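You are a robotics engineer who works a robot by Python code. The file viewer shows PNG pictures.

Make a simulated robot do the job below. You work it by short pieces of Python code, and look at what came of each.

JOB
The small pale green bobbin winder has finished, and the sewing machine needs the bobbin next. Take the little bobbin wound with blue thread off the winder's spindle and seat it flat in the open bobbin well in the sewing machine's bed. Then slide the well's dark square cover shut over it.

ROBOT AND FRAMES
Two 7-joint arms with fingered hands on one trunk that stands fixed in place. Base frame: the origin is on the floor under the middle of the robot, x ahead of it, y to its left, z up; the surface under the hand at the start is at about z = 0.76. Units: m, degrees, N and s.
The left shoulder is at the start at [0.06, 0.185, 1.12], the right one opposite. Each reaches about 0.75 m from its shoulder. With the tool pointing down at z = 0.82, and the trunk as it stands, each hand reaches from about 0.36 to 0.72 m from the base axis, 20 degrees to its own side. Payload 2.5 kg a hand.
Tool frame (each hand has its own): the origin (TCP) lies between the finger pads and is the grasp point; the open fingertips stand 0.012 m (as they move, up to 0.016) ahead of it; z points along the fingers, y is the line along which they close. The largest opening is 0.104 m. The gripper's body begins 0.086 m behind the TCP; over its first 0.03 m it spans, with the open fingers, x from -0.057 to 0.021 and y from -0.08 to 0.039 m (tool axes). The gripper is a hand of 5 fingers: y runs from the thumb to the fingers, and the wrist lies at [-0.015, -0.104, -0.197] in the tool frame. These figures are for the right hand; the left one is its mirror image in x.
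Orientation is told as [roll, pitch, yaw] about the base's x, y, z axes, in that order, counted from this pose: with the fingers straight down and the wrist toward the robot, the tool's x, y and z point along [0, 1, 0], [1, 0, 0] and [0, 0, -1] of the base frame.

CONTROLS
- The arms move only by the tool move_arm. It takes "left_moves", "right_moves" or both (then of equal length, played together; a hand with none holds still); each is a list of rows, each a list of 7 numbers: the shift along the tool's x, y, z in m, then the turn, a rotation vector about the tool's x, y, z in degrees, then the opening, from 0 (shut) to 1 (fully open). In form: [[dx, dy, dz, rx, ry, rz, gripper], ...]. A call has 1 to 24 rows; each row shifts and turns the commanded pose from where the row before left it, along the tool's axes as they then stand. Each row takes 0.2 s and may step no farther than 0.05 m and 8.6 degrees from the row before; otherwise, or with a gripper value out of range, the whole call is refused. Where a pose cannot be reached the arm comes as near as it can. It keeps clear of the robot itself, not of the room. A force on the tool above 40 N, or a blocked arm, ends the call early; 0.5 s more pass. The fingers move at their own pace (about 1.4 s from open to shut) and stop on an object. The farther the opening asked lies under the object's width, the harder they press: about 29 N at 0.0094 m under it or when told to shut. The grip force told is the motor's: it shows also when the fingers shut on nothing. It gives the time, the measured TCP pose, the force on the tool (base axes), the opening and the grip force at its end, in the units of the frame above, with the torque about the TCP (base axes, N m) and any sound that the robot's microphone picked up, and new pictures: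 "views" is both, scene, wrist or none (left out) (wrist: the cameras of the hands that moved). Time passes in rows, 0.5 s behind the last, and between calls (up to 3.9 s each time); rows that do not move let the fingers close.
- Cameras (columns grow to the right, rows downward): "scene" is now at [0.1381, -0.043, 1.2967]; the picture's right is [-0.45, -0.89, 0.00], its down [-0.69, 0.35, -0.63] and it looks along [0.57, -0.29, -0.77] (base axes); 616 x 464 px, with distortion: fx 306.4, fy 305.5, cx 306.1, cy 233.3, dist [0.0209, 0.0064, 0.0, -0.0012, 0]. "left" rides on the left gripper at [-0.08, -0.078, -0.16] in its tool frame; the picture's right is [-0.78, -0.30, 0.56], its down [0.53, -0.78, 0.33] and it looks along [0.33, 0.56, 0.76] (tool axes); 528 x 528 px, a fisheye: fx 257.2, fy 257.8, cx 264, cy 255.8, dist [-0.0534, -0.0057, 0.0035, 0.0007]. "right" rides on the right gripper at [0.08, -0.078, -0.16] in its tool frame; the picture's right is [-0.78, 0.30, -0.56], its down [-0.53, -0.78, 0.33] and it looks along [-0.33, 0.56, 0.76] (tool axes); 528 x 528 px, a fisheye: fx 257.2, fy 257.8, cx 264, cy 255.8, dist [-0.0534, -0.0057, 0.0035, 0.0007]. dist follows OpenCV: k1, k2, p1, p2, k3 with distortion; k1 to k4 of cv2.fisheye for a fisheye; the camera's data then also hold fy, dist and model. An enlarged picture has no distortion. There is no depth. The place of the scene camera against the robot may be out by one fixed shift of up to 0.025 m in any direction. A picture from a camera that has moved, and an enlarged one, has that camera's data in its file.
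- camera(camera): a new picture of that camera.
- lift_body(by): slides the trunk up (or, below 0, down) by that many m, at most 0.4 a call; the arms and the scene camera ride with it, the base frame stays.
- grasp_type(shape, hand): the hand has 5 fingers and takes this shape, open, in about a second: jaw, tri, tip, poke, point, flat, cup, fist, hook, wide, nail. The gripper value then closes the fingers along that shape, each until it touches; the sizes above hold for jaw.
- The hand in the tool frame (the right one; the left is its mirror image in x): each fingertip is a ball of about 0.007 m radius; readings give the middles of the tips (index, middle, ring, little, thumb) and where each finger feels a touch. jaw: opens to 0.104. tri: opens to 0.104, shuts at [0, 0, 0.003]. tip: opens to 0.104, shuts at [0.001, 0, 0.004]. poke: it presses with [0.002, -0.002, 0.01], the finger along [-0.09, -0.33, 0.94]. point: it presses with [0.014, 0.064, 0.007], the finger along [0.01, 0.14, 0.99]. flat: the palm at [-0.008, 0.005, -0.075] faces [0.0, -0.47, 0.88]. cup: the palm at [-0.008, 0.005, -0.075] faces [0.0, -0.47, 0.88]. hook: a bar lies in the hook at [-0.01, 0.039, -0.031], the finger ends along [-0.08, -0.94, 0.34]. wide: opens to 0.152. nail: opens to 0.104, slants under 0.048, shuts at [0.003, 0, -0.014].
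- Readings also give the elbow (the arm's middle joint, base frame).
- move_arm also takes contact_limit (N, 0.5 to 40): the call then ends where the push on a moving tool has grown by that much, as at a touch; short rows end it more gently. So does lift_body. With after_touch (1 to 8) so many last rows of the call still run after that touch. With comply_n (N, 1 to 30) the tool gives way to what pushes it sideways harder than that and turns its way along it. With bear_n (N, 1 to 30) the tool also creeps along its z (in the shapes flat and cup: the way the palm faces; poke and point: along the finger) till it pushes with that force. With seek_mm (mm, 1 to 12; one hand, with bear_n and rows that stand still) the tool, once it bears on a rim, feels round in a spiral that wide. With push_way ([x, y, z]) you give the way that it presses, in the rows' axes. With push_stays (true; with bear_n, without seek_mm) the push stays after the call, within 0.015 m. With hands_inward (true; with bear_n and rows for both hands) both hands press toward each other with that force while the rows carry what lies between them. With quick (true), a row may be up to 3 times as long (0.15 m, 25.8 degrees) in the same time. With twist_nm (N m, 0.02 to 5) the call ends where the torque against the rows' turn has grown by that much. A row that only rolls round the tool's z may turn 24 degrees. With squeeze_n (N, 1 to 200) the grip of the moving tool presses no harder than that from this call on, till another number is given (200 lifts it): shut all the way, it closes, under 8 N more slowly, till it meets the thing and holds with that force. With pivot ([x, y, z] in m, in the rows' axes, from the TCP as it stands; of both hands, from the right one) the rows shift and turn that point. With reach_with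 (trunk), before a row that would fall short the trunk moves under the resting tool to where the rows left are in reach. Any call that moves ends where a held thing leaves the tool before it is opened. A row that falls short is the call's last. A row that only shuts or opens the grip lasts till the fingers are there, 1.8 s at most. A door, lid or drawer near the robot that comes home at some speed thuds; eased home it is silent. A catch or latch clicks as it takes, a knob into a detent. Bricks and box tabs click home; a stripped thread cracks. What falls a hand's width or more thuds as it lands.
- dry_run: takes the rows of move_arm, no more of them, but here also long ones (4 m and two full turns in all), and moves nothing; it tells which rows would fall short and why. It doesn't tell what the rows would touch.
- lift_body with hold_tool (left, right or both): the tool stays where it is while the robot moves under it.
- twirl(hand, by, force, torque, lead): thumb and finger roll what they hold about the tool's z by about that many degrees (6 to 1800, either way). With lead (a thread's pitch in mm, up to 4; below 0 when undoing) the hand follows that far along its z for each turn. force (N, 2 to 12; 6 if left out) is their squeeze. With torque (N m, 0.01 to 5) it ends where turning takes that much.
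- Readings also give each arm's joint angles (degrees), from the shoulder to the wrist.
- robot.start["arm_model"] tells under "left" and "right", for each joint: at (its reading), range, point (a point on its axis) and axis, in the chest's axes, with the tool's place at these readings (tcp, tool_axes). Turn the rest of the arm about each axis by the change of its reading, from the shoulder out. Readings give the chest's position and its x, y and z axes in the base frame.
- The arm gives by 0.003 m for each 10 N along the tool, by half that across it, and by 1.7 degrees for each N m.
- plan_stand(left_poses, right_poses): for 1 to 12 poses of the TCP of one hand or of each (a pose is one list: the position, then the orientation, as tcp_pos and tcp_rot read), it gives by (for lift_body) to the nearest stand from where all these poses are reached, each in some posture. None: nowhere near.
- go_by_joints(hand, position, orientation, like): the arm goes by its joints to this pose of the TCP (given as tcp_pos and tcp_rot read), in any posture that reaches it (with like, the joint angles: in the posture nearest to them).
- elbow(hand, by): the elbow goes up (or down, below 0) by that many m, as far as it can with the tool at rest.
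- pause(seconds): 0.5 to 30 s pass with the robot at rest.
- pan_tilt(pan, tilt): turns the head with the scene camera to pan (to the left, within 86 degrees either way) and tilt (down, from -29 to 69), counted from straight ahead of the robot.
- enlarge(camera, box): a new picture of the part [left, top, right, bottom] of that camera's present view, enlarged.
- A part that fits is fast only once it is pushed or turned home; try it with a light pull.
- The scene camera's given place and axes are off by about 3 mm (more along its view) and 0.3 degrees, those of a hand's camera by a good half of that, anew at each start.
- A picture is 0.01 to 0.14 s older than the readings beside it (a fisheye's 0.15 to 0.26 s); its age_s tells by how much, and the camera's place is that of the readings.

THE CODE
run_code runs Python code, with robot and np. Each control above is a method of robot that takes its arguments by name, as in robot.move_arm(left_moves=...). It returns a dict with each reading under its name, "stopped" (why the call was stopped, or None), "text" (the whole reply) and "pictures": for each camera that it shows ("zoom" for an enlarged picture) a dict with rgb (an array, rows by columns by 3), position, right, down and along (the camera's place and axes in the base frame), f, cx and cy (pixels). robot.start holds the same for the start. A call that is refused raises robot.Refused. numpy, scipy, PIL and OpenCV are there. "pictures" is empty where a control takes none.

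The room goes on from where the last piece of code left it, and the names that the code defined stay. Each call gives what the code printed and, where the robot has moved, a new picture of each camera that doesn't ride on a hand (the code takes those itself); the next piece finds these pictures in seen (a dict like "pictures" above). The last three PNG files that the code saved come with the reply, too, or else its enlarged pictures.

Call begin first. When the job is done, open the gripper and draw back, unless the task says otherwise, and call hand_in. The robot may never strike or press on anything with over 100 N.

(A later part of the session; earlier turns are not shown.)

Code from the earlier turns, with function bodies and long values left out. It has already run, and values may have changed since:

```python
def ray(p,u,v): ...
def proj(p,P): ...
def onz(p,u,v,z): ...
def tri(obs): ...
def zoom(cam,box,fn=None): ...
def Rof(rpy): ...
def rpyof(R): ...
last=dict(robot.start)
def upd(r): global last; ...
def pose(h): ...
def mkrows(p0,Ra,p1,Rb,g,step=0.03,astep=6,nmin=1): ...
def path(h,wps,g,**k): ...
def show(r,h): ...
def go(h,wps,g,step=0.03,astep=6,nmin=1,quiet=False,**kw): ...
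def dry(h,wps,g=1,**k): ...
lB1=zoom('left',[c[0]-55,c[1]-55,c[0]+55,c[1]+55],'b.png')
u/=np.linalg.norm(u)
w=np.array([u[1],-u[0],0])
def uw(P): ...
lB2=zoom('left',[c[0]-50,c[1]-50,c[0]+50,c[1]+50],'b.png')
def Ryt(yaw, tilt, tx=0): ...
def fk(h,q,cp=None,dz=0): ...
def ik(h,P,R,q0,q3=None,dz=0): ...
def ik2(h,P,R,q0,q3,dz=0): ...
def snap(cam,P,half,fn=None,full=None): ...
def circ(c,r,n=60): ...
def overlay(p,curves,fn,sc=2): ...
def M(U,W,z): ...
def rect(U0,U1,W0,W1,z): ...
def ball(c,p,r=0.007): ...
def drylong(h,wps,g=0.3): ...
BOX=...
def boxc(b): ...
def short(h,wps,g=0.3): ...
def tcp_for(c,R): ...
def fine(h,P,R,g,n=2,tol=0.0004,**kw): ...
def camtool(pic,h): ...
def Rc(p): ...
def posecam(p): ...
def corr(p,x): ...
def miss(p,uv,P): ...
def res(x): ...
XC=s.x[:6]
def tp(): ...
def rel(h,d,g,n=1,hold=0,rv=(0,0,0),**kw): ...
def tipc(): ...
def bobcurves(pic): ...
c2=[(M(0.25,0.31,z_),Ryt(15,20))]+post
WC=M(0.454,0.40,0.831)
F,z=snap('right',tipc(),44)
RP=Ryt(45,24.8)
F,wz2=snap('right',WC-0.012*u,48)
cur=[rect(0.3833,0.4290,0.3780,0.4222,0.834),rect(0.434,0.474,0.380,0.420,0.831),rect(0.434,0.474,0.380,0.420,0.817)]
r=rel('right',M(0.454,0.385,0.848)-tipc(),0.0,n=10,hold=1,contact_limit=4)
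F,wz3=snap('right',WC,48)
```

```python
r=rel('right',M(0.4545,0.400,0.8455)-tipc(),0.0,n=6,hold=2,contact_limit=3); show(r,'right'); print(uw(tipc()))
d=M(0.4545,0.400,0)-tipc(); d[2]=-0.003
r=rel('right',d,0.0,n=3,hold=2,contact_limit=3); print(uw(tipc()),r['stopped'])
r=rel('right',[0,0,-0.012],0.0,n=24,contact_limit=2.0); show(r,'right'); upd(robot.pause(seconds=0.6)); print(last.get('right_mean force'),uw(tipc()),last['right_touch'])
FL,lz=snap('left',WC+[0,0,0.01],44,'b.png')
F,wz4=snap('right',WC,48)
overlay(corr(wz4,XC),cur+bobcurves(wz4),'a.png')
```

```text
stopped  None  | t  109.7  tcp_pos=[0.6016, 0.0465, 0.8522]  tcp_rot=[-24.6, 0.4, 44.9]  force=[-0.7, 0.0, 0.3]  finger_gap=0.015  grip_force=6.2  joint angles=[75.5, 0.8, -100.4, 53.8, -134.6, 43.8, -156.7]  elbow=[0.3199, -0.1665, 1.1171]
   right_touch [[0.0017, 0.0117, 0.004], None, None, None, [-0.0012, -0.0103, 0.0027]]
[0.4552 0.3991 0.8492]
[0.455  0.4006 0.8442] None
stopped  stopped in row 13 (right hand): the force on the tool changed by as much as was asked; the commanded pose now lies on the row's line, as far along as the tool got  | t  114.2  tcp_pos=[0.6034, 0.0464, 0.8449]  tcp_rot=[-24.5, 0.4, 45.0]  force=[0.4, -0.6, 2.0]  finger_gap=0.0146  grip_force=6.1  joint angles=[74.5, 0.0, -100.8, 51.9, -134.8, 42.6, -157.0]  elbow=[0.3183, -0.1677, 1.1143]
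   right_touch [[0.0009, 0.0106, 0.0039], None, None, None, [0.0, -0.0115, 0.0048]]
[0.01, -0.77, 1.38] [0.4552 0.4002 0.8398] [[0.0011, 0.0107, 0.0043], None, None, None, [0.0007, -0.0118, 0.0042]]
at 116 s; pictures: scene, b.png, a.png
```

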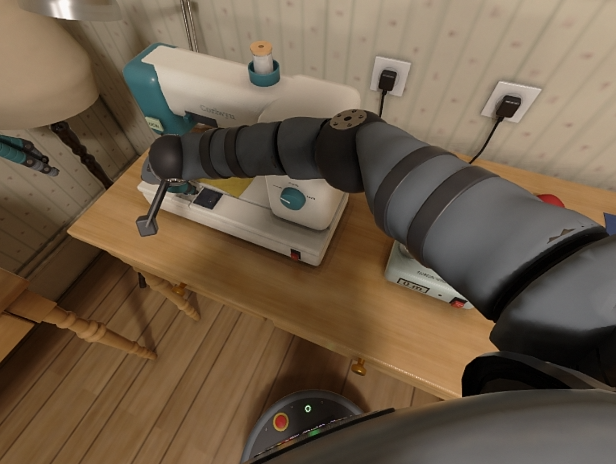

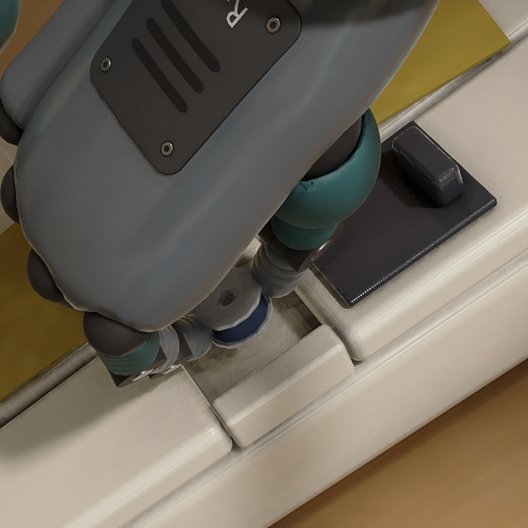

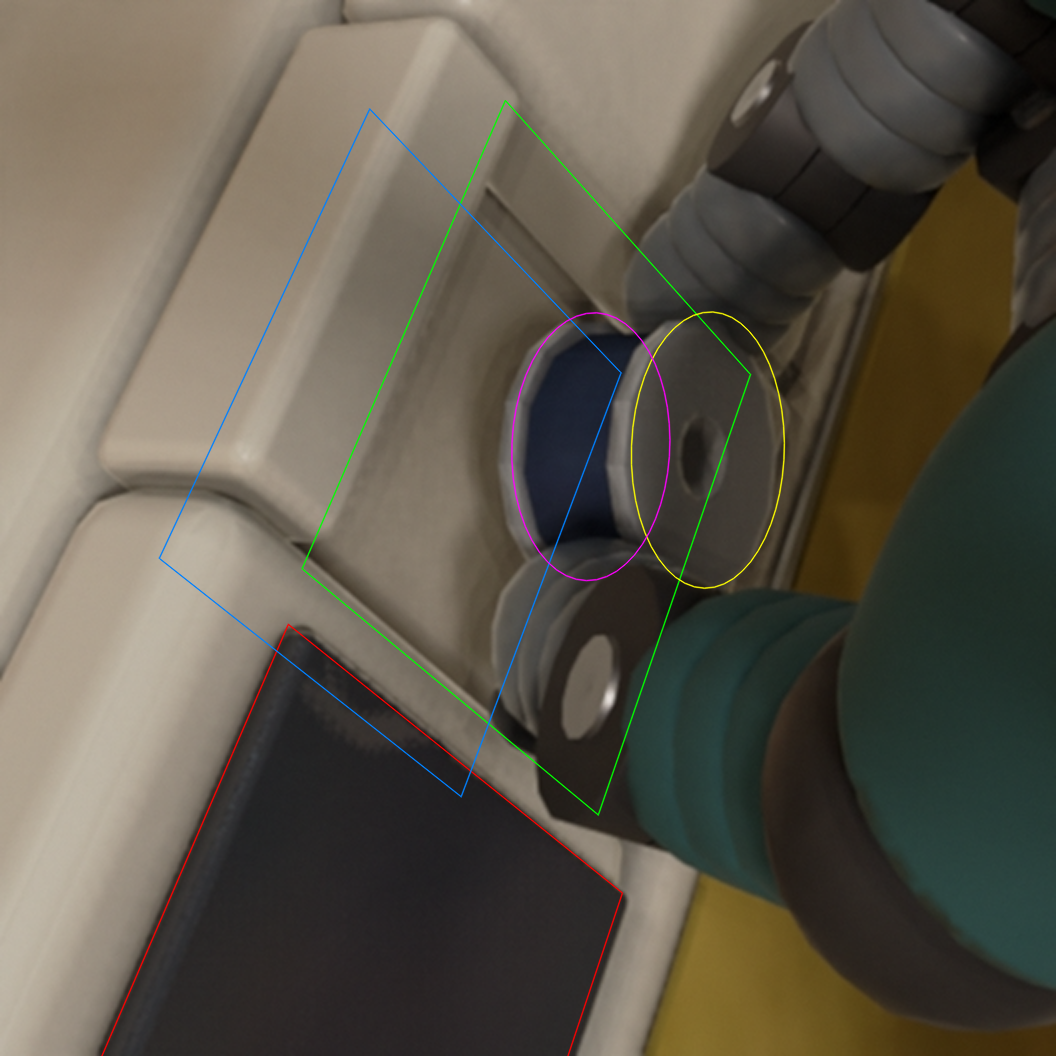

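```python
r=rel('right',[0,0,0.004],0.0,n=3,hold=1)
qn=last['right_joint angles']
for dz in (0,-0.05,-0.1):
    for yaw in (25,18,10):
        R=Ryt(yaw,24.8)
        for q3 in (-100,-120):
            q,e=ik2('right',tcp_for(M(0.4545,0.40,0.833),R),R,qn,q3,dz); pts=fk('right',q,dz=dz)[2]
            print(dz,yaw,q.round(0),round(e,2),'elbow',uw(pts[3]).round(3),'wrist',uw(pts[5]).round(3))
for yaw in (30,25,20,15):
    R=Ryt(yaw,24.8); print(yaw,short('right',[(tcp_for(M(0.4545,0.40,0.843),R),R),(tcp_for(M(0.4545,0.40,0.832),R),R)]), robot.plan_stand(right_poses=[[*map(float,tcp_for(M(0.4545,0.40,0.832),R)),*map(float,rpyof(R))]]).get('by'))
```

```text
0 25 [  72.  -12. -100.   34. -140.   52. -142.] 0.0 elbow [0.14  0.292 1.104] wrist [0.382 0.297 1.022]
0 25 [  78.  -14. -120.   34. -123.   47. -136.] 0.0 elbow [0.148 0.289 1.124] wrist [0.382 0.297 1.022]
0 18 [  70.  -20. -100.   21. -139.   52. -141.] 0.0 elbow [0.154 0.258 1.103] wrist [0.395 0.289 1.022]
0 18 [  74.  -21. -120.   21. -119.   49. -138.] 0.0 elbow [0.158 0.257 1.113] wrist [0.395 0.289 1.022]
0 10 [  70.  -23. -100.   16. -140.   55. -136.] 0.84 elbow [0.159 0.245 1.103] wrist [0.399 0.282 1.023]
0 10 [  74.  -23. -120.   19. -120.   53. -132.] 0.9 elbow [0.16  0.249 1.111] wrist [0.398 0.282 1.023]
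-0.05 25 [  79.   -8. -100.   46. -136.   59. -141.] 0.0 elbow [0.135 0.316 1.084] wrist [0.382 0.297 1.022]
-0.05 25 [  87.  -11. -120.   46. -119.   51. -134.] 0.0 elbow [0.144 0.31  1.115] wrist [0.382 0.297 1.022]
-0.05 18 [  78.  -13. -100.   38. -135.   61. -138.] 0.0 elbow [0.147 0.295 1.083] wrist [0.395 0.289 1.022]
-0.05 18 [  85.  -15. -120.   38. -117.   55. -133.] 0.0 elbow [0.154 0.29  1.107] wrist [0.395 0.289 1.022]
-0.05 10 [  77.  -22. -100.   21. -134.   62. -138.] 0.0 elbow [0.163 0.256 1.08 ] wrist [0.411 0.282 1.022]
-0.05 10 [  81.  -23. -120.   22. -114.   59. -135.] 0.02 elbow [0.166 0.255 1.091] wrist [0.411 0.282 1.022]
-0.1 25 [  86.   -5. -100.   52. -130.   63. -142.] 0.0 elbow [0.132 0.328 1.066] wrist [0.382 0.297 1.022]
-0.1 25 [  95.   -9. -120.   52. -112.   54. -136.] 0.0 elbow [0.14  0.318 1.103] wrist [0.382 0.297 1.022]
-0.1 18 [  85.  -10. -100.   45. -130.   66. -138.] 0.0 elbow [0.144 0.31  1.064] wrist [0.395 0.289 1.022]
-0.1 18 [  94.  -13. -120.   45. -111.   59. -133.] 0.0 elbow [0.15  0.301 1.095] wrist [0.395 0.289 1.022]
-0.1 10 [  84.  -17. -100.   33. -129.   69. -136.] 0.0 elbow [0.158 0.282 1.061] wrist [0.411 0.282 1.022]
-0.1 10 [  91.  -19. -120.   33. -109.   63. -133.] 0.0 elbow [0.162 0.276 1.082] wrist [0.411 0.282 1.022]
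30 every row is in reach -0.1
25 every row is in reach -0.1
20 every row is in reach -0.1
15 right hand would fall short: row 2 (row 2: the arm would meet the robot's body; short by 0.012 m and 0.0 degrees; the last pose is in reach with the trunk moved by -0.05  None
at 117 s; pictures: scene
```

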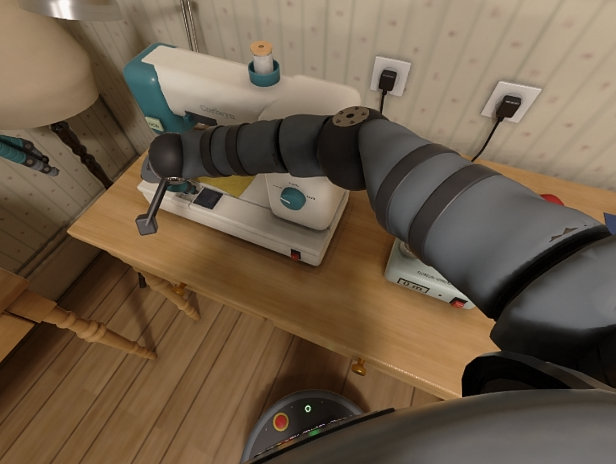

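```python
R=Ryt(25,24.8)
r=go('right',[(tcp_for(M(0.454,0.392,0.848),R),R)],0.0,step=0.01,astep=2.5,contact_limit=3)
print(uw(tipc()),uw(np.array(r['right_elbow'])))
if not r['stopped']:
    r=upd(robot.lift_body(by=-0.08,hold_tool='both')); show(r,'right'); print(uw(tipc()),uw(np.array(r['right_elbow'])))
for yaw in (20,15,12,8):
    R=Ryt(yaw,24.8); print(yaw,short('right',[(tcp_for(M(0.4545,0.40,0.843),R),R),(tcp_for(M(0.4545,0.40,0.828),R),R)]))
FL,lz=snap('left',WC+[0,0,0.05],80,'b.png')
```

```text
stopped  None  | t  119.5  tcp_pos=[0.5971, 0.0523, 0.8519]  tcp_rot=[-24.9, -0.1, 25.4]  force=[0.5, 0.6, -0.4]  finger_gap=0.016  grip_force=5.7  joint angles=[74.4, -9.1, -100.7, 44.4, -140.5, 56.9, -138.1]  elbow=[0.3123, -0.1213, 1.1142]
   right_touch [[0.0018, 0.0105, 0.0042], None, None, None, [-0.0009, -0.0104, 0.0031]]
[0.4546 0.3925 0.8488] [0.132  0.3079 1.1142]
stopped  None  | t  121.3  tcp_pos=[0.595, 0.0498, 0.8551]  tcp_rot=[-24.9, -0.1, 25.5]  force=[0.4, 0.3, -0.8]  finger_gap=0.016  grip_force=6.1  joint angles=[83.2, -4.5, -95.3, 55.7, -135.8, 66.7, -141.1]  elbow=[0.3244, -0.1452, 1.0761]
   right_touch [[0.0006, 0.0115, 0.0041], None, None, None, [-0.0007, -0.0102, 0.0032]]
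[0.4542 0.3928 0.8491] [0.1234 0.3333 1.0761]
20 every row is in reach
15 every row is in reach
12 every row is in reach
8 right hand would fall short: row 2 (row 2: the arm would meet the robot's body; short by 0.008 m and 0.0 degrees; the last pose is in reach with the trunk moved by -0.05
at 122 s; pictures: scene, b.png
```

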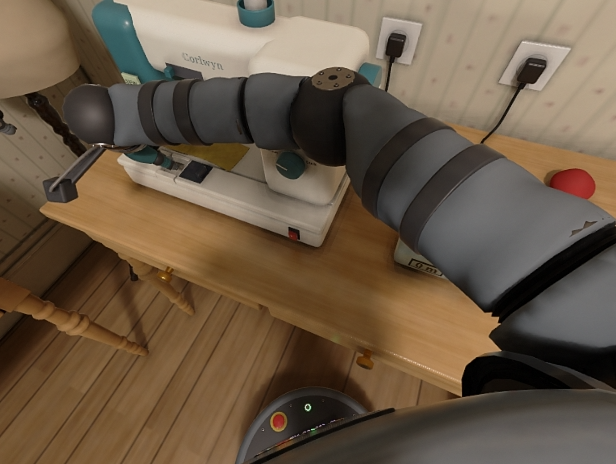

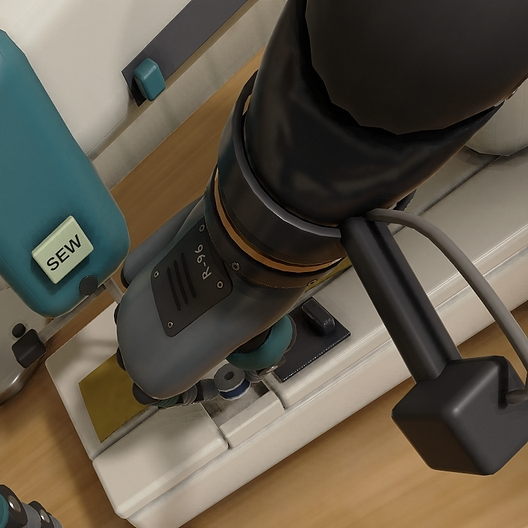

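```python
R=Ryt(13,24.8)
r=go('right',[(tcp_for(M(0.454,0.397,0.846),R),R)],0.0,step=0.01,astep=2,contact_limit=3); print(uw(tipc()))
ctr=M(0.4545,0.4003,0)
if not r['stopped']:
    d=ctr+[0,0,0.842]-tipc()
    r=rel('right',d,0.0,n=6,hold=2,contact_limit=2.5); print(uw(tipc()),r['stopped'])
if not r['stopped']:
    d=ctr-tipc(); d[2]=-0.001
    r=rel('right',d,0.0,n=2,hold=2,contact_limit=2.5); print(uw(tipc()),r['stopped'])
if not r['stopped']:
    r=rel('right',[0,0,-0.012],0.0,n=24,contact_limit=2.0); show(r,'right'); upd(robot.pause(seconds=0.6)); print(last.get('right_mean force'),uw(tipc()),last['right_touch'])
FL,lz=snap('left',WC+[0,0,0.01],44,'b.png')
F,wz4=snap('right',WC,48)
overlay(corr(wz4,XC),cur+bobcurves(wz4),'a.png')
```

```text
stopped  None  | t  123.7  tcp_pos=[0.6014, 0.0497, 0.8482]  tcp_rot=[-24.6, -0.2, 12.7]  force=[0.6, 0.8, 0.2]  finger_gap=0.016  grip_force=6.1  joint angles=[82.2, -13.7, -95.4, 39.9, -135.8, 70.2, -135.8]  elbow=[0.3163, -0.1001, 1.0704]
   right_touch [[0.0007, 0.0103, 0.0039], None, None, None, [-0.0011, -0.0103, 0.0031]]
[0.4569 0.3977 0.8452]
[0.4532 0.4018 0.8407] None
[0.4552 0.3989 0.8396] None
stopped  stopped in row 13 (right hand): the force on the tool changed by as much as was asked; the commanded pose now lies on the row's line, as far along as the tool got  | t  129.6  tcp_pos=[0.604, 0.0478, 0.8397]  tcp_rot=[-24.5, -0.2, 12.6]  force=[0.2, 1.2, -0.3]  finger_gap=0.016  grip_force=6.5  joint angles=[81.2, -13.8, -96.1, 38.9, -136.2, 68.9, -135.6]  elbow=[0.3131, -0.1022, 1.0683]
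   right_touch [[0.0011, 0.011, 0.0045], None, None, None, [-0.0011, -0.011, 0.0037]]
[0.7, 1.1, 0.51] [0.4565 0.4005 0.8341] [[0.0014, 0.0114, 0.0044], None, None, None, [-0.0017, -0.0114, 0.0044]]
at 131 s; pictures: scene, b.png, a.png
```

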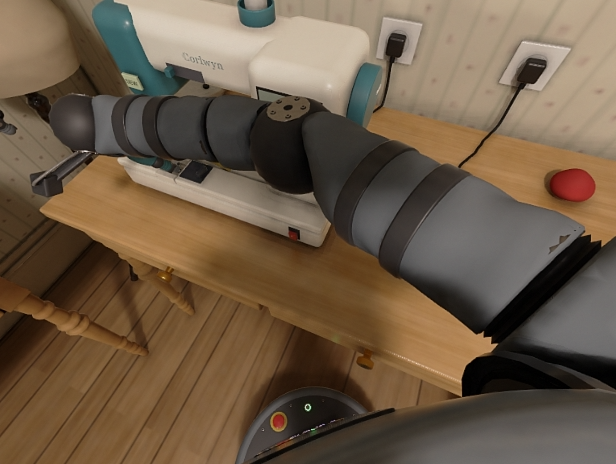

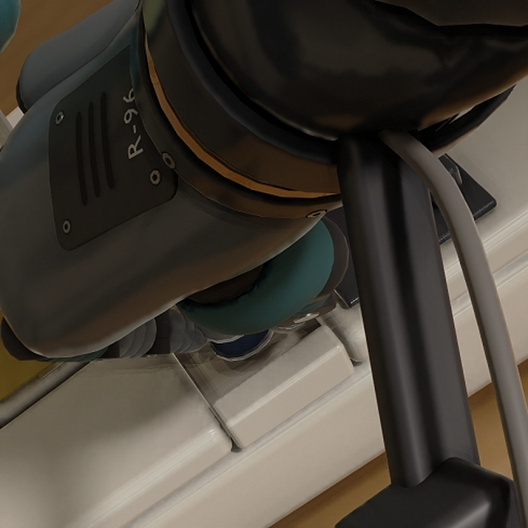

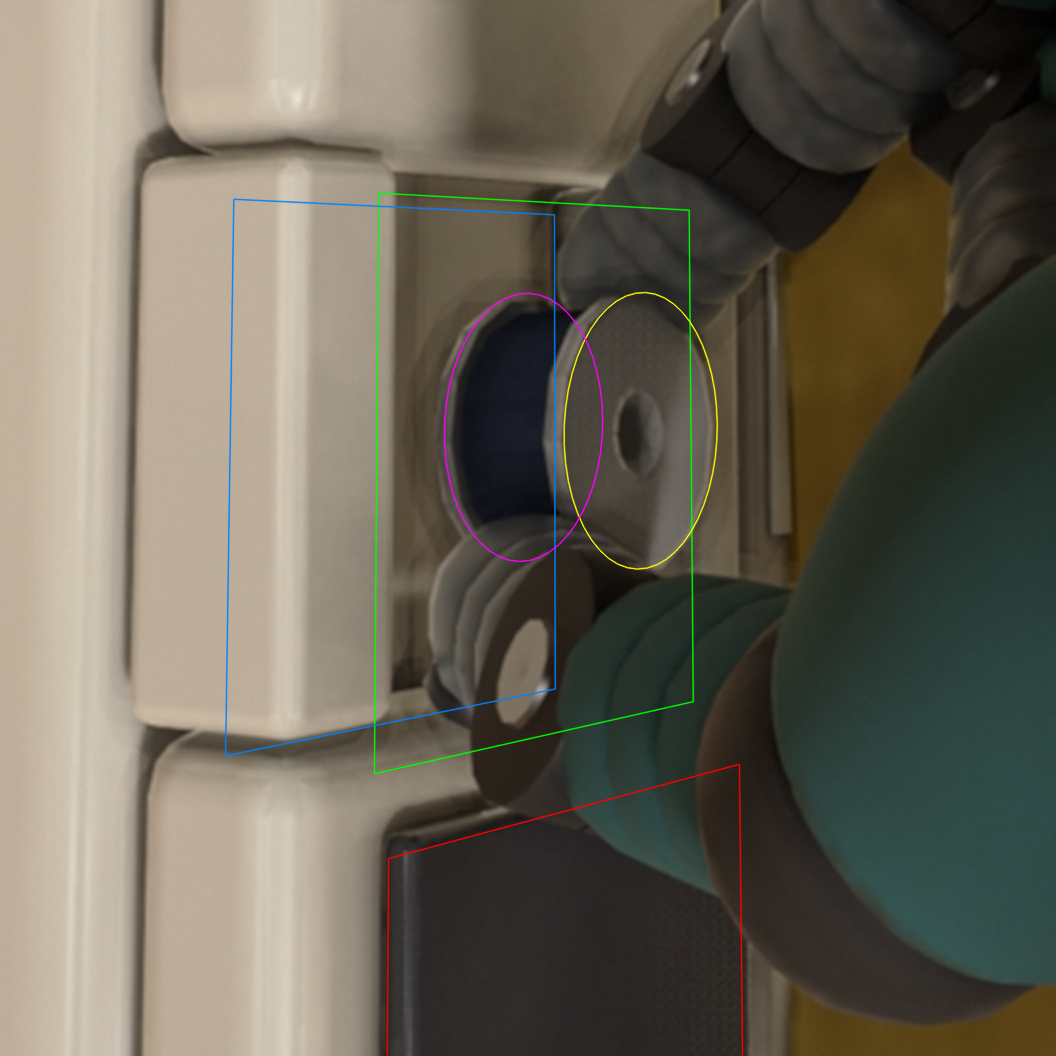

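```python
r=rel('right',0.0015*u,0.0,n=3,hold=5,contact_limit=2.5); print(uw(tipc()),r['stopped'],uw(np.array(r.get('right_mean force',r['right_force']))))
r=rel('right',[0,0,-0.010],0.0,n=24,contact_limit=2.5); show(r,'right'); upd(robot.pause(seconds=1)); print(uw(np.array(last.get('right_mean force'))),uw(tipc()),last['right_touch'])
F,wz5=snap('right',WC,48)
overlay(corr(wz5,XC),cur+bobcurves(wz5),'a.png')
```

```text
[0.4572 0.3993 0.8356] None [-0.5032  0.1152  0.65  ]
stopped  stopped in row 5 (right hand): the force on the tool changed by as much as was asked; the commanded pose now lies on the row's line, as far along as the tool got  | t  134.4  tcp_pos=[0.6042, 0.0488, 0.8399]  tcp_rot=[-24.5, -0.3, 12.6]  force=[-0.6, -1.8, 0.2]  finger_gap=0.016  grip_force=6.1  joint angles=[81.1, -14.8, -96.1, 37.1, -136.0, 68.4, -136.2]  elbow=[0.3128, -0.0991, 1.0702]
   right_touch [[0.0004, 0.0127, 0.0039], None, None, None, [0.0003, -0.0105, 0.003]]
[-1.5715  0.1683  0.88  ] [0.4579 0.3991 0.8344] [[0.0007, 0.0122, 0.0052], None, None, None, [0.0004, -0.0109, 0.0029]]
at 136 s; pictures: scene, a.png
```

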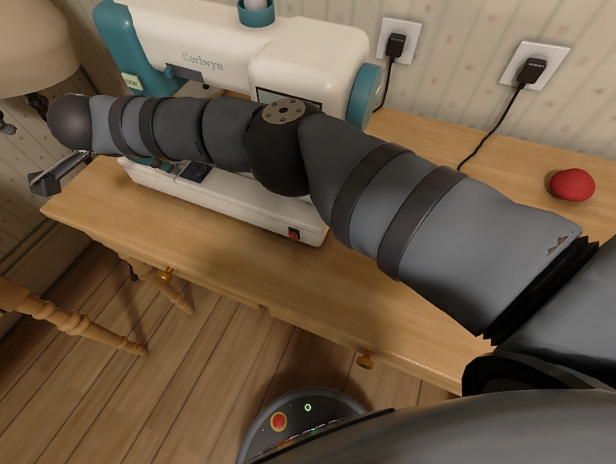

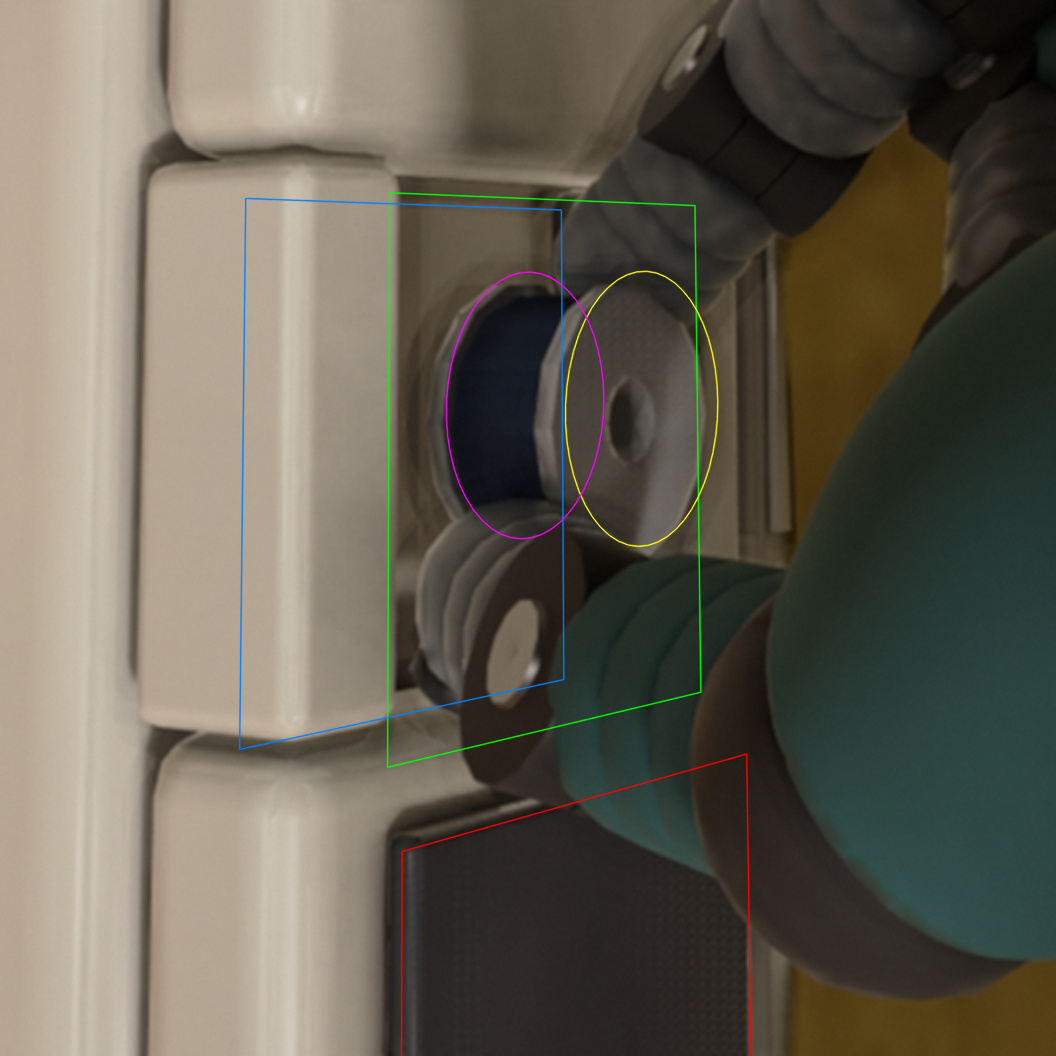

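```python
R=pose('right')[1]; up=lambda dz,g:[*map(float,R.T@np.array([0,0,dz])),0,0,0,g]
rows=[up(0.001,0),up(0.001,0),up(0,0),up(0.0003,0.17),up(0.0005,0.19),up(0.0005,0.205),up(0.0007,0.22),up(0.001,0.225),up(0,0.225),up(0,0.225)]
r=upd(robot.move_arm(right_moves=rows)); print(r['text'][r['text'].find('right_tcp_pos'):]); print(uw(tipc()))
F,wz6=snap('right',WC,48,'a.png')
FL,lz=snap('left',WC+[0,0,0.0],44,'b.png')
```

```text
right_tcp_pos: [0.6042, 0.0487, 0.8444]
right_tcp_rot: [-24.5, -0.3, 12.8]
right_force: [0.0, 0.3, -0.3]
right_mean force: [0.04, 0.45, 0.14]
right_wrist_torque: [0.01, 0.04, -0.01]
right_finger_gap: 0.0231
right_grip_force: 0.2
right_shape: tip
right_fingertips: [[0.0005, 0.0191, 0.0037], [-0.0077, -0.0039, -0.0496], [-0.025, -0.005, -0.0574], [-0.0367, -0.0069, -0.0637], [0.0007, -0.0206, 0.0025]]
right_joint angles: [81.8, -13.9, -95.9, 39.0, -135.8, 69.5, -135.8]
right_elbow: [0.3139, -0.1007, 1.0719]
right joints allow a turn about the tool's z of: [10.0, -20.0]
trunk travel left (down, up): [-0.665, 0.185]
chest position: [0.0048, 0.0022, 1.1105]
chest axes: [[1.0, 0.0, -0.0048], [0.0, 1.0, -0.002], [0.0048, 0.002, 1.0]]
head pan, tilt: [-22.1, 57.9]
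[0.4567 0.3993 0.8397]
at 139 s; pictures: scene, a.png, b.png
```

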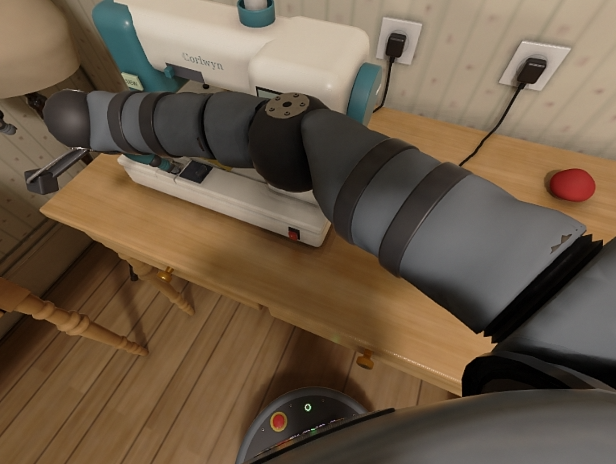

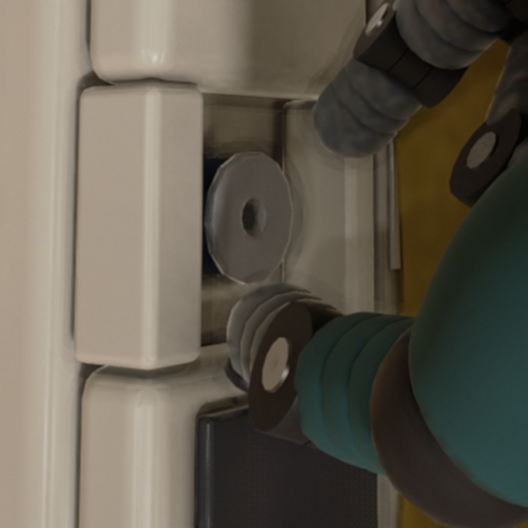

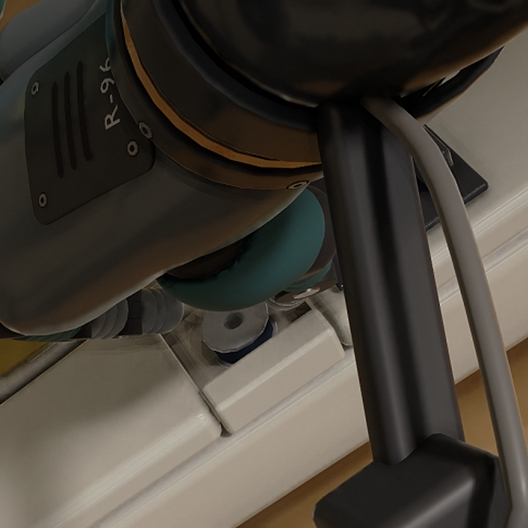

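```python
r=rel('right',[0,0,0.012],0.225,n=4,contact_limit=4)
r=rel('right',-0.03*w+[0,0,0.004],0.225,n=4,contact_limit=4)
R=Ryt(30,24.8)
r=go('right',[(tcp_for(M(0.43,0.35,0.875),R),R)],0.225,step=0.015,astep=4,contact_limit=4)
r=upd(robot.lift_body(by=0.08,hold_tool='both')); show(r,'right')
r=go('right',[(tcp_for(M(0.39,0.345,0.875),RP),RP)],0.225,step=0.015,astep=4,contact_limit=4)
F,wz7=snap('right',M(0.43,0.40,0.835),48,'a.png')
FL,lz7=snap('left',M(0.43,0.40,0.835),44,'b.png')
```

```text
stopped  None  | t  144.3  tcp_pos=[0.5525, 0.0634, 0.8793]  tcp_rot=[-24.9, 0.2, 29.8]  force=[-0.8, -0.1, 0.0]  finger_gap=0.0231  grip_force=0.0  joint angles=[87.3, 0.3, -95.9, 73.2, -134.2, 73.3, -136.0]  elbow=[0.3295, -0.1655, 1.0975]
stopped  None  | t  146.2  tcp_pos=[0.5519, 0.0647, 0.8778]  tcp_rot=[-24.9, 0.2, 29.8]  force=[0.1, -0.5, -0.1]  finger_gap=0.0231  grip_force=0.0  joint angles=[78.0, -2.1, -100.6, 66.6, -142.3, 66.3, -132.3]  elbow=[0.3252, -0.1556, 1.1279]
stopped  None  | t  148.9  tcp_pos=[0.5197, 0.0375, 0.8794]  tcp_rot=[-24.9, 0.1, 45.2]  force=[0.1, 1.2, 0.6]  finger_gap=0.0231  grip_force=0.0  joint angles=[80.1, 12.5, -103.4, 88.3, -144.7, 59.8, -136.7]  elbow=[0.3227, -0.2232, 1.1375]
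at 150 s; pictures: scene, a.png, b.png
```

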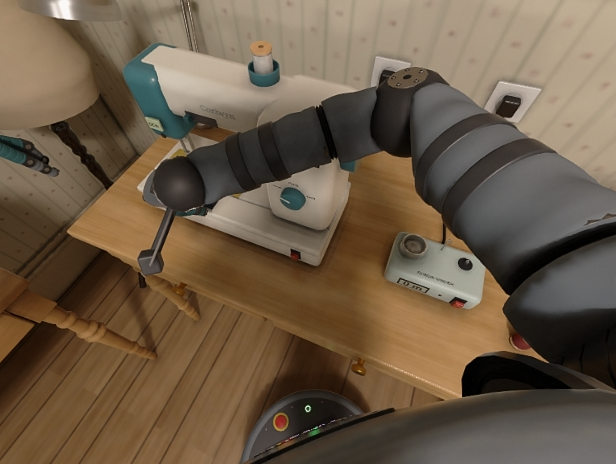

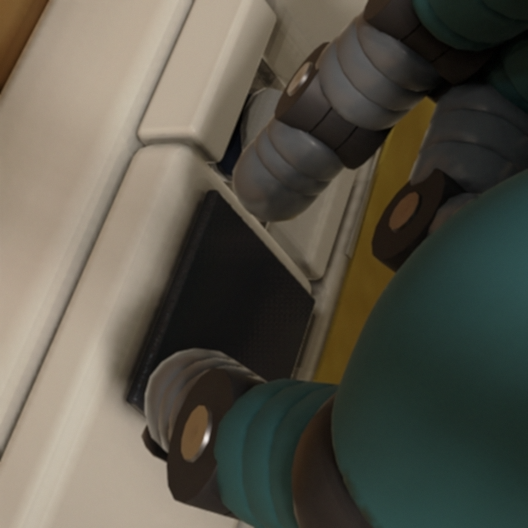

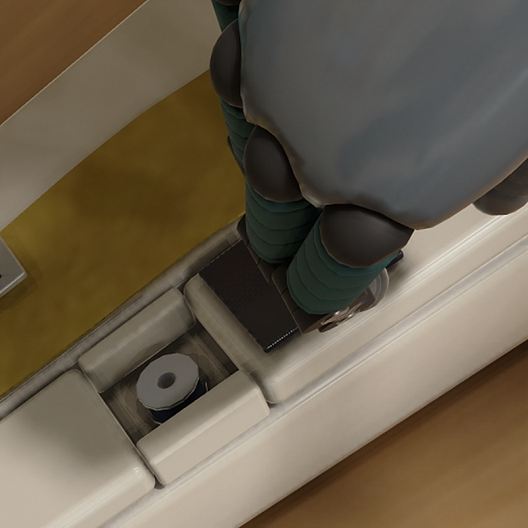

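```python
P,e=tri([(corr(wz6,XC),254,216),(lz7,166,381)]); print('bobbin top',uw(P),e)
for n,a_,b_ in [('BL',(712,503),(583,425)),('BR',(775,503),(632,390)),('FR',(738,648),(718,468)),('FL',(678,640),(670,503))]:
    Q,e=tri([(lB1,a_[0]/2,a_[1]/2),(lB2,b_[0]/2,b_[1]/2)]); print(n,uw(Q),e)
H=(0.388,0.398,0.386,0.414,0.834,0.846)
overlay(corr(wz2,XC),[boxc(H)],'a.png',sc=1)
overlay(lz7,[circ(P,0.01025),rect(0.434,0.474,0.380,0.420,0.831)],'b.png')
```

```text
bobbin top [0.4572 0.3896 0.8346] [0.0003, 0.0003]
BL [0.395  0.4094 0.8454] [0.0002, 0.0002]
BR [0.387  0.4099 0.8446] [0.0003, 0.0003]
FR [0.3872 0.3869 0.8452] [0.0003, 0.0003]
FL [0.3947 0.3871 0.8455] [0.0001, 0.0001]
at 150 s; pictures: a.png, b.png
```

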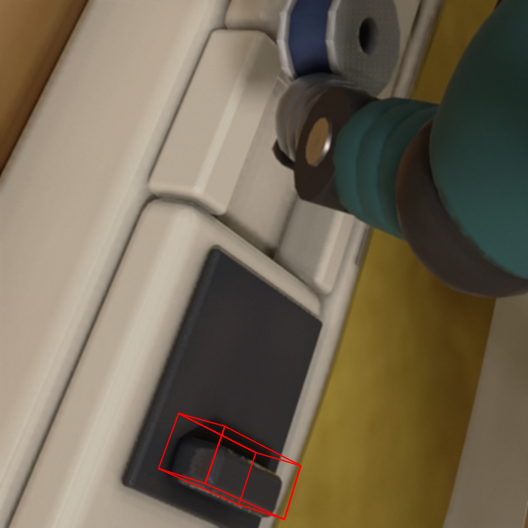

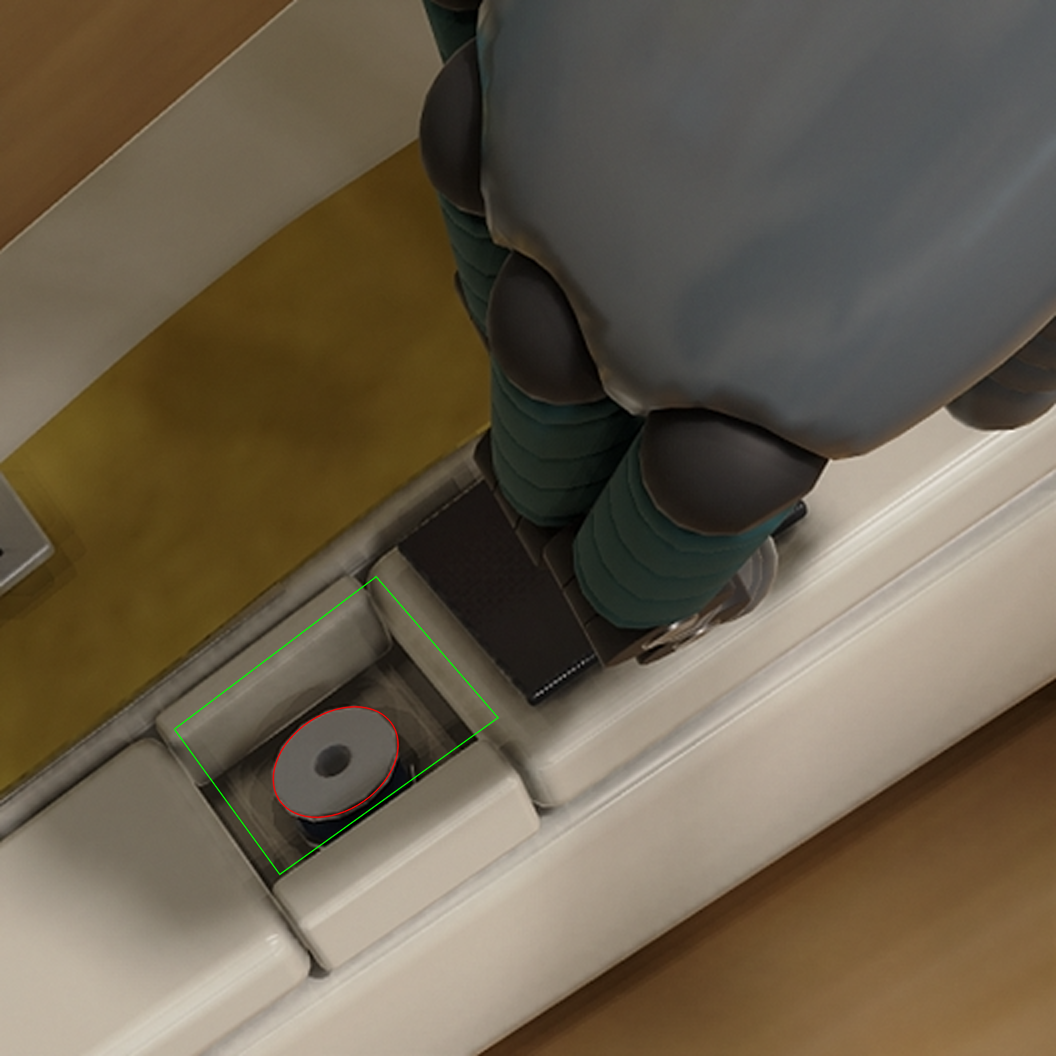

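```python
def shifted(p,pairs):
    q=dict(p); d=np.mean([miss(p,uv,P) for uv,P in pairs],0); q['position']=p['position']+d; print('shift mm',d*1000); return q
cFL=M(0.429,0.378,0.834); cBL=M(0.429,0.4222,0.834)
w6=shifted(corr(wz6,XC),[((211,417),cFL)])
l7=shifted(lz7,[((266.5,349.5),cFL),((199,274),cBL)])
P,e=tri([(w6,254,216),(l7,166,381)]); print('bobbin top',uw(P),e)
cv=[rect(0.3833,0.4290,0.3780,0.4222,0.834),rect(0.434,0.474,0.380,0.420,0.831),rect(0.434,0.474,0.380,0.420,0.817),circ(P,0.01025),circ(P-[0,0,0.0115],0.01025)]
overlay(w6,cv,'a.png');overlay(l7,cv,'b.png')
```

```text
shift mm [-1.3935  0.3709 -1.2643]
shift mm [ 1.116  -0.8542  1.1913]
bobbin top [0.4559 0.4026 0.8218] [0.0006, 0.0006]
at 150 s; pictures: a.png, b.png
```

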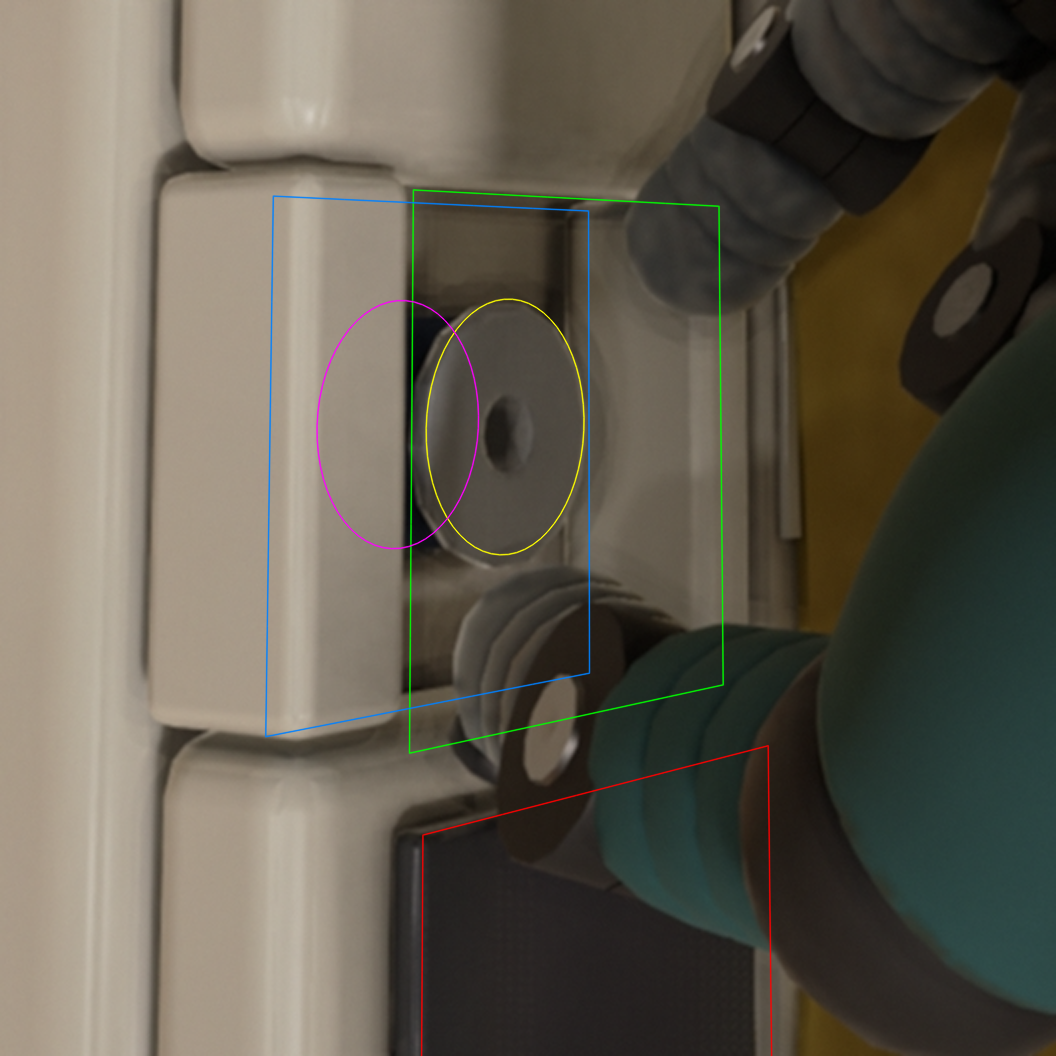

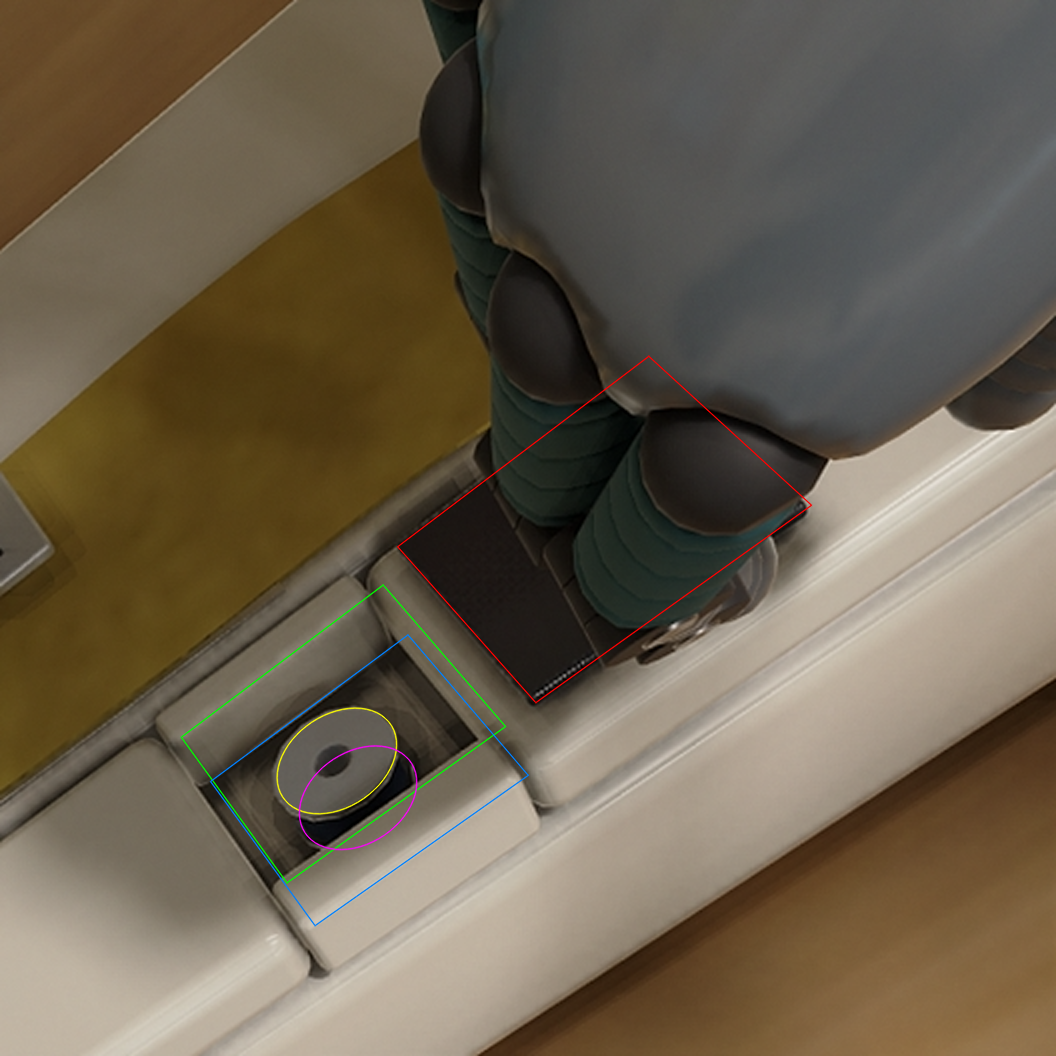

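```python
def clear(pts):
    out={}
    S=np.array([uw(pts[3]+(pts[5]-pts[3])*t) for t in np.linspace(0,1,21)]+[uw(pts[1]+(pts[3]-pts[1])*t) for t in np.linspace(0,1,11)])
    for n in ('col','wheel','arm'):
        b=np.array(BOX[n]).reshape(3,2); out[n]=round(float(np.linalg.norm(S-np.clip(S,b[:,0],b[:,1]),axis=1).min()),3)
    return out
qn=last['right_joint angles']; print(clear(fk('right',qn)[2]))
for yaw,tilt in ((45,25),(35,30),(35,35),(30,35)):
    R=Ryt(yaw,tilt)
    for U_ in (0.391,0.445):
        q,e=ik2('right',tcp_for(M(U_,0.399,0.843),R),R,qn,-102); pts=fk('right',q)[2]
        print(yaw,tilt,U_,q.round(0),round(e,2),uw(pts[3]).round(3),uw(pts[5]).round(3),clear(pts))
RH=Ryt(35,32)
print(short('right',[(tcp_for(M(0.391,0.399,0.865),RH),RH),(tcp_for(M(0.391,0.399,0.843),RH),RH),(tcp_for(M(0.45,0.399,0.843),RH),RH)]))
```

```text
{'col': 0.079, 'wheel': 0.11, 'arm': 0.157}
45 25 0.391 [  75.   15. -102.   77. -145.   49. -145.] 0.0 [0.055 0.389 1.116] [0.288 0.327 1.031] {'col': 0.046, 'wheel': 0.083, 'arm': 0.113}
45 25 0.445 [  75.    2. -102.   56. -136.   43. -154.] 0.0 [0.101 0.351 1.115] [0.342 0.327 1.031] {'col': 0.066, 'wheel': 0.107, 'arm': 0.109}
35 30 0.391 [  74.    9. -102.   75. -152.   61. -136.] 0.0 [0.076 0.371 1.108] [0.305 0.294 1.025] {'col': 0.063, 'wheel': 0.096, 'arm': 0.137}
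35 30 0.445 [  74.   -4. -102.   51. -145.   53. -143.] 0.0 [0.119 0.326 1.108] [0.359 0.294 1.025] {'col': 0.089, 'wheel': 0.129, 'arm': 0.137}
35 35 0.391 [  72.    7. -102.   74. -157.   65. -136.] 0.0 [0.082 0.363 1.101] [0.308 0.279 1.016] {'col': 0.07, 'wheel': 0.099, 'arm': 0.148}
35 35 0.445 [  72.   -6. -102.   50. -151.   56. -143.] 0.0 [0.124 0.317 1.102] [0.362 0.279 1.016] {'col': 0.097, 'wheel': 0.136, 'arm': 0.15}
30 35 0.391 [  72.    4. -102.   71. -156.   69. -133.] 0.0 [0.091 0.354 1.101] [0.318 0.272 1.016] {'col': 0.075, 'wheel': 0.105, 'arm': 0.152}
30 35 0.445 [  72.  -10. -102.   45. -150.   59. -141.] 0.0 [0.133 0.302 1.101] [0.372 0.272 1.016] {'col': 0.11, 'wheel': 0.149, 'arm': 0.158}
every row is in reach
at 150 s; pictures: scene
```

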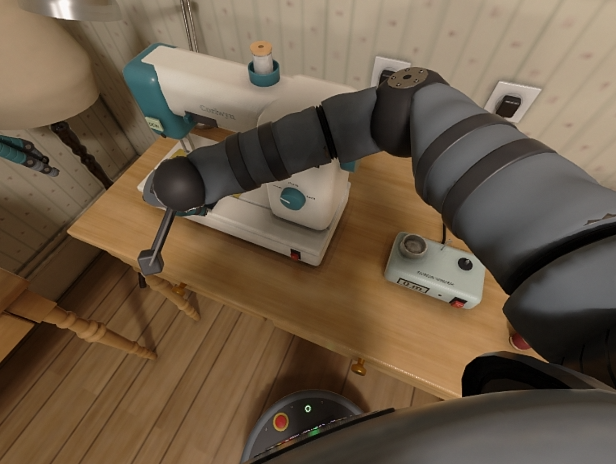

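```python
RH=Ryt(32,33); g=0.225
r=go('right',[(tcp_for(M(0.391,0.36,0.868),RH),RH),(tcp_for(M(0.391,0.401,0.862),RH),RH)],g,step=0.012,astep=3,contact_limit=4)
print(uw(tipc()),clear(fk('right',last['right_joint angles'])[2]))
if not r['stopped']:
    r=rel('right',M(0.391,0.401,0.856)-tipc(),g,n=3,hold=2,contact_limit=3); print(uw(tipc()))
F,z=snap('right',M(0.40,0.40,0.842),48); overlay(corr(z,XC),cur[:1]+[boxc((0.387,0.395,0.387,0.412,0.834,0.846))],'a.png')
```

```text
stopped  None  | t  153.2  tcp_pos=[0.5595, 0.0004, 0.8642]  tcp_rot=[-32.8, -0.2, 32.1]  force=[-0.3, 0.4, 1.2]  finger_gap=0.0231  grip_force=0.1  joint angles=[78.2, 7.1, -106.3, 76.6, -149.9, 66.7, -130.4]  elbow=[0.3239, -0.2009, 1.126]
[0.392  0.4008 0.8611] {'col': 0.075, 'wheel': 0.111, 'arm': 0.147}
[0.3914 0.4019 0.8544]
at 155 s; pictures: scene, a.png
```

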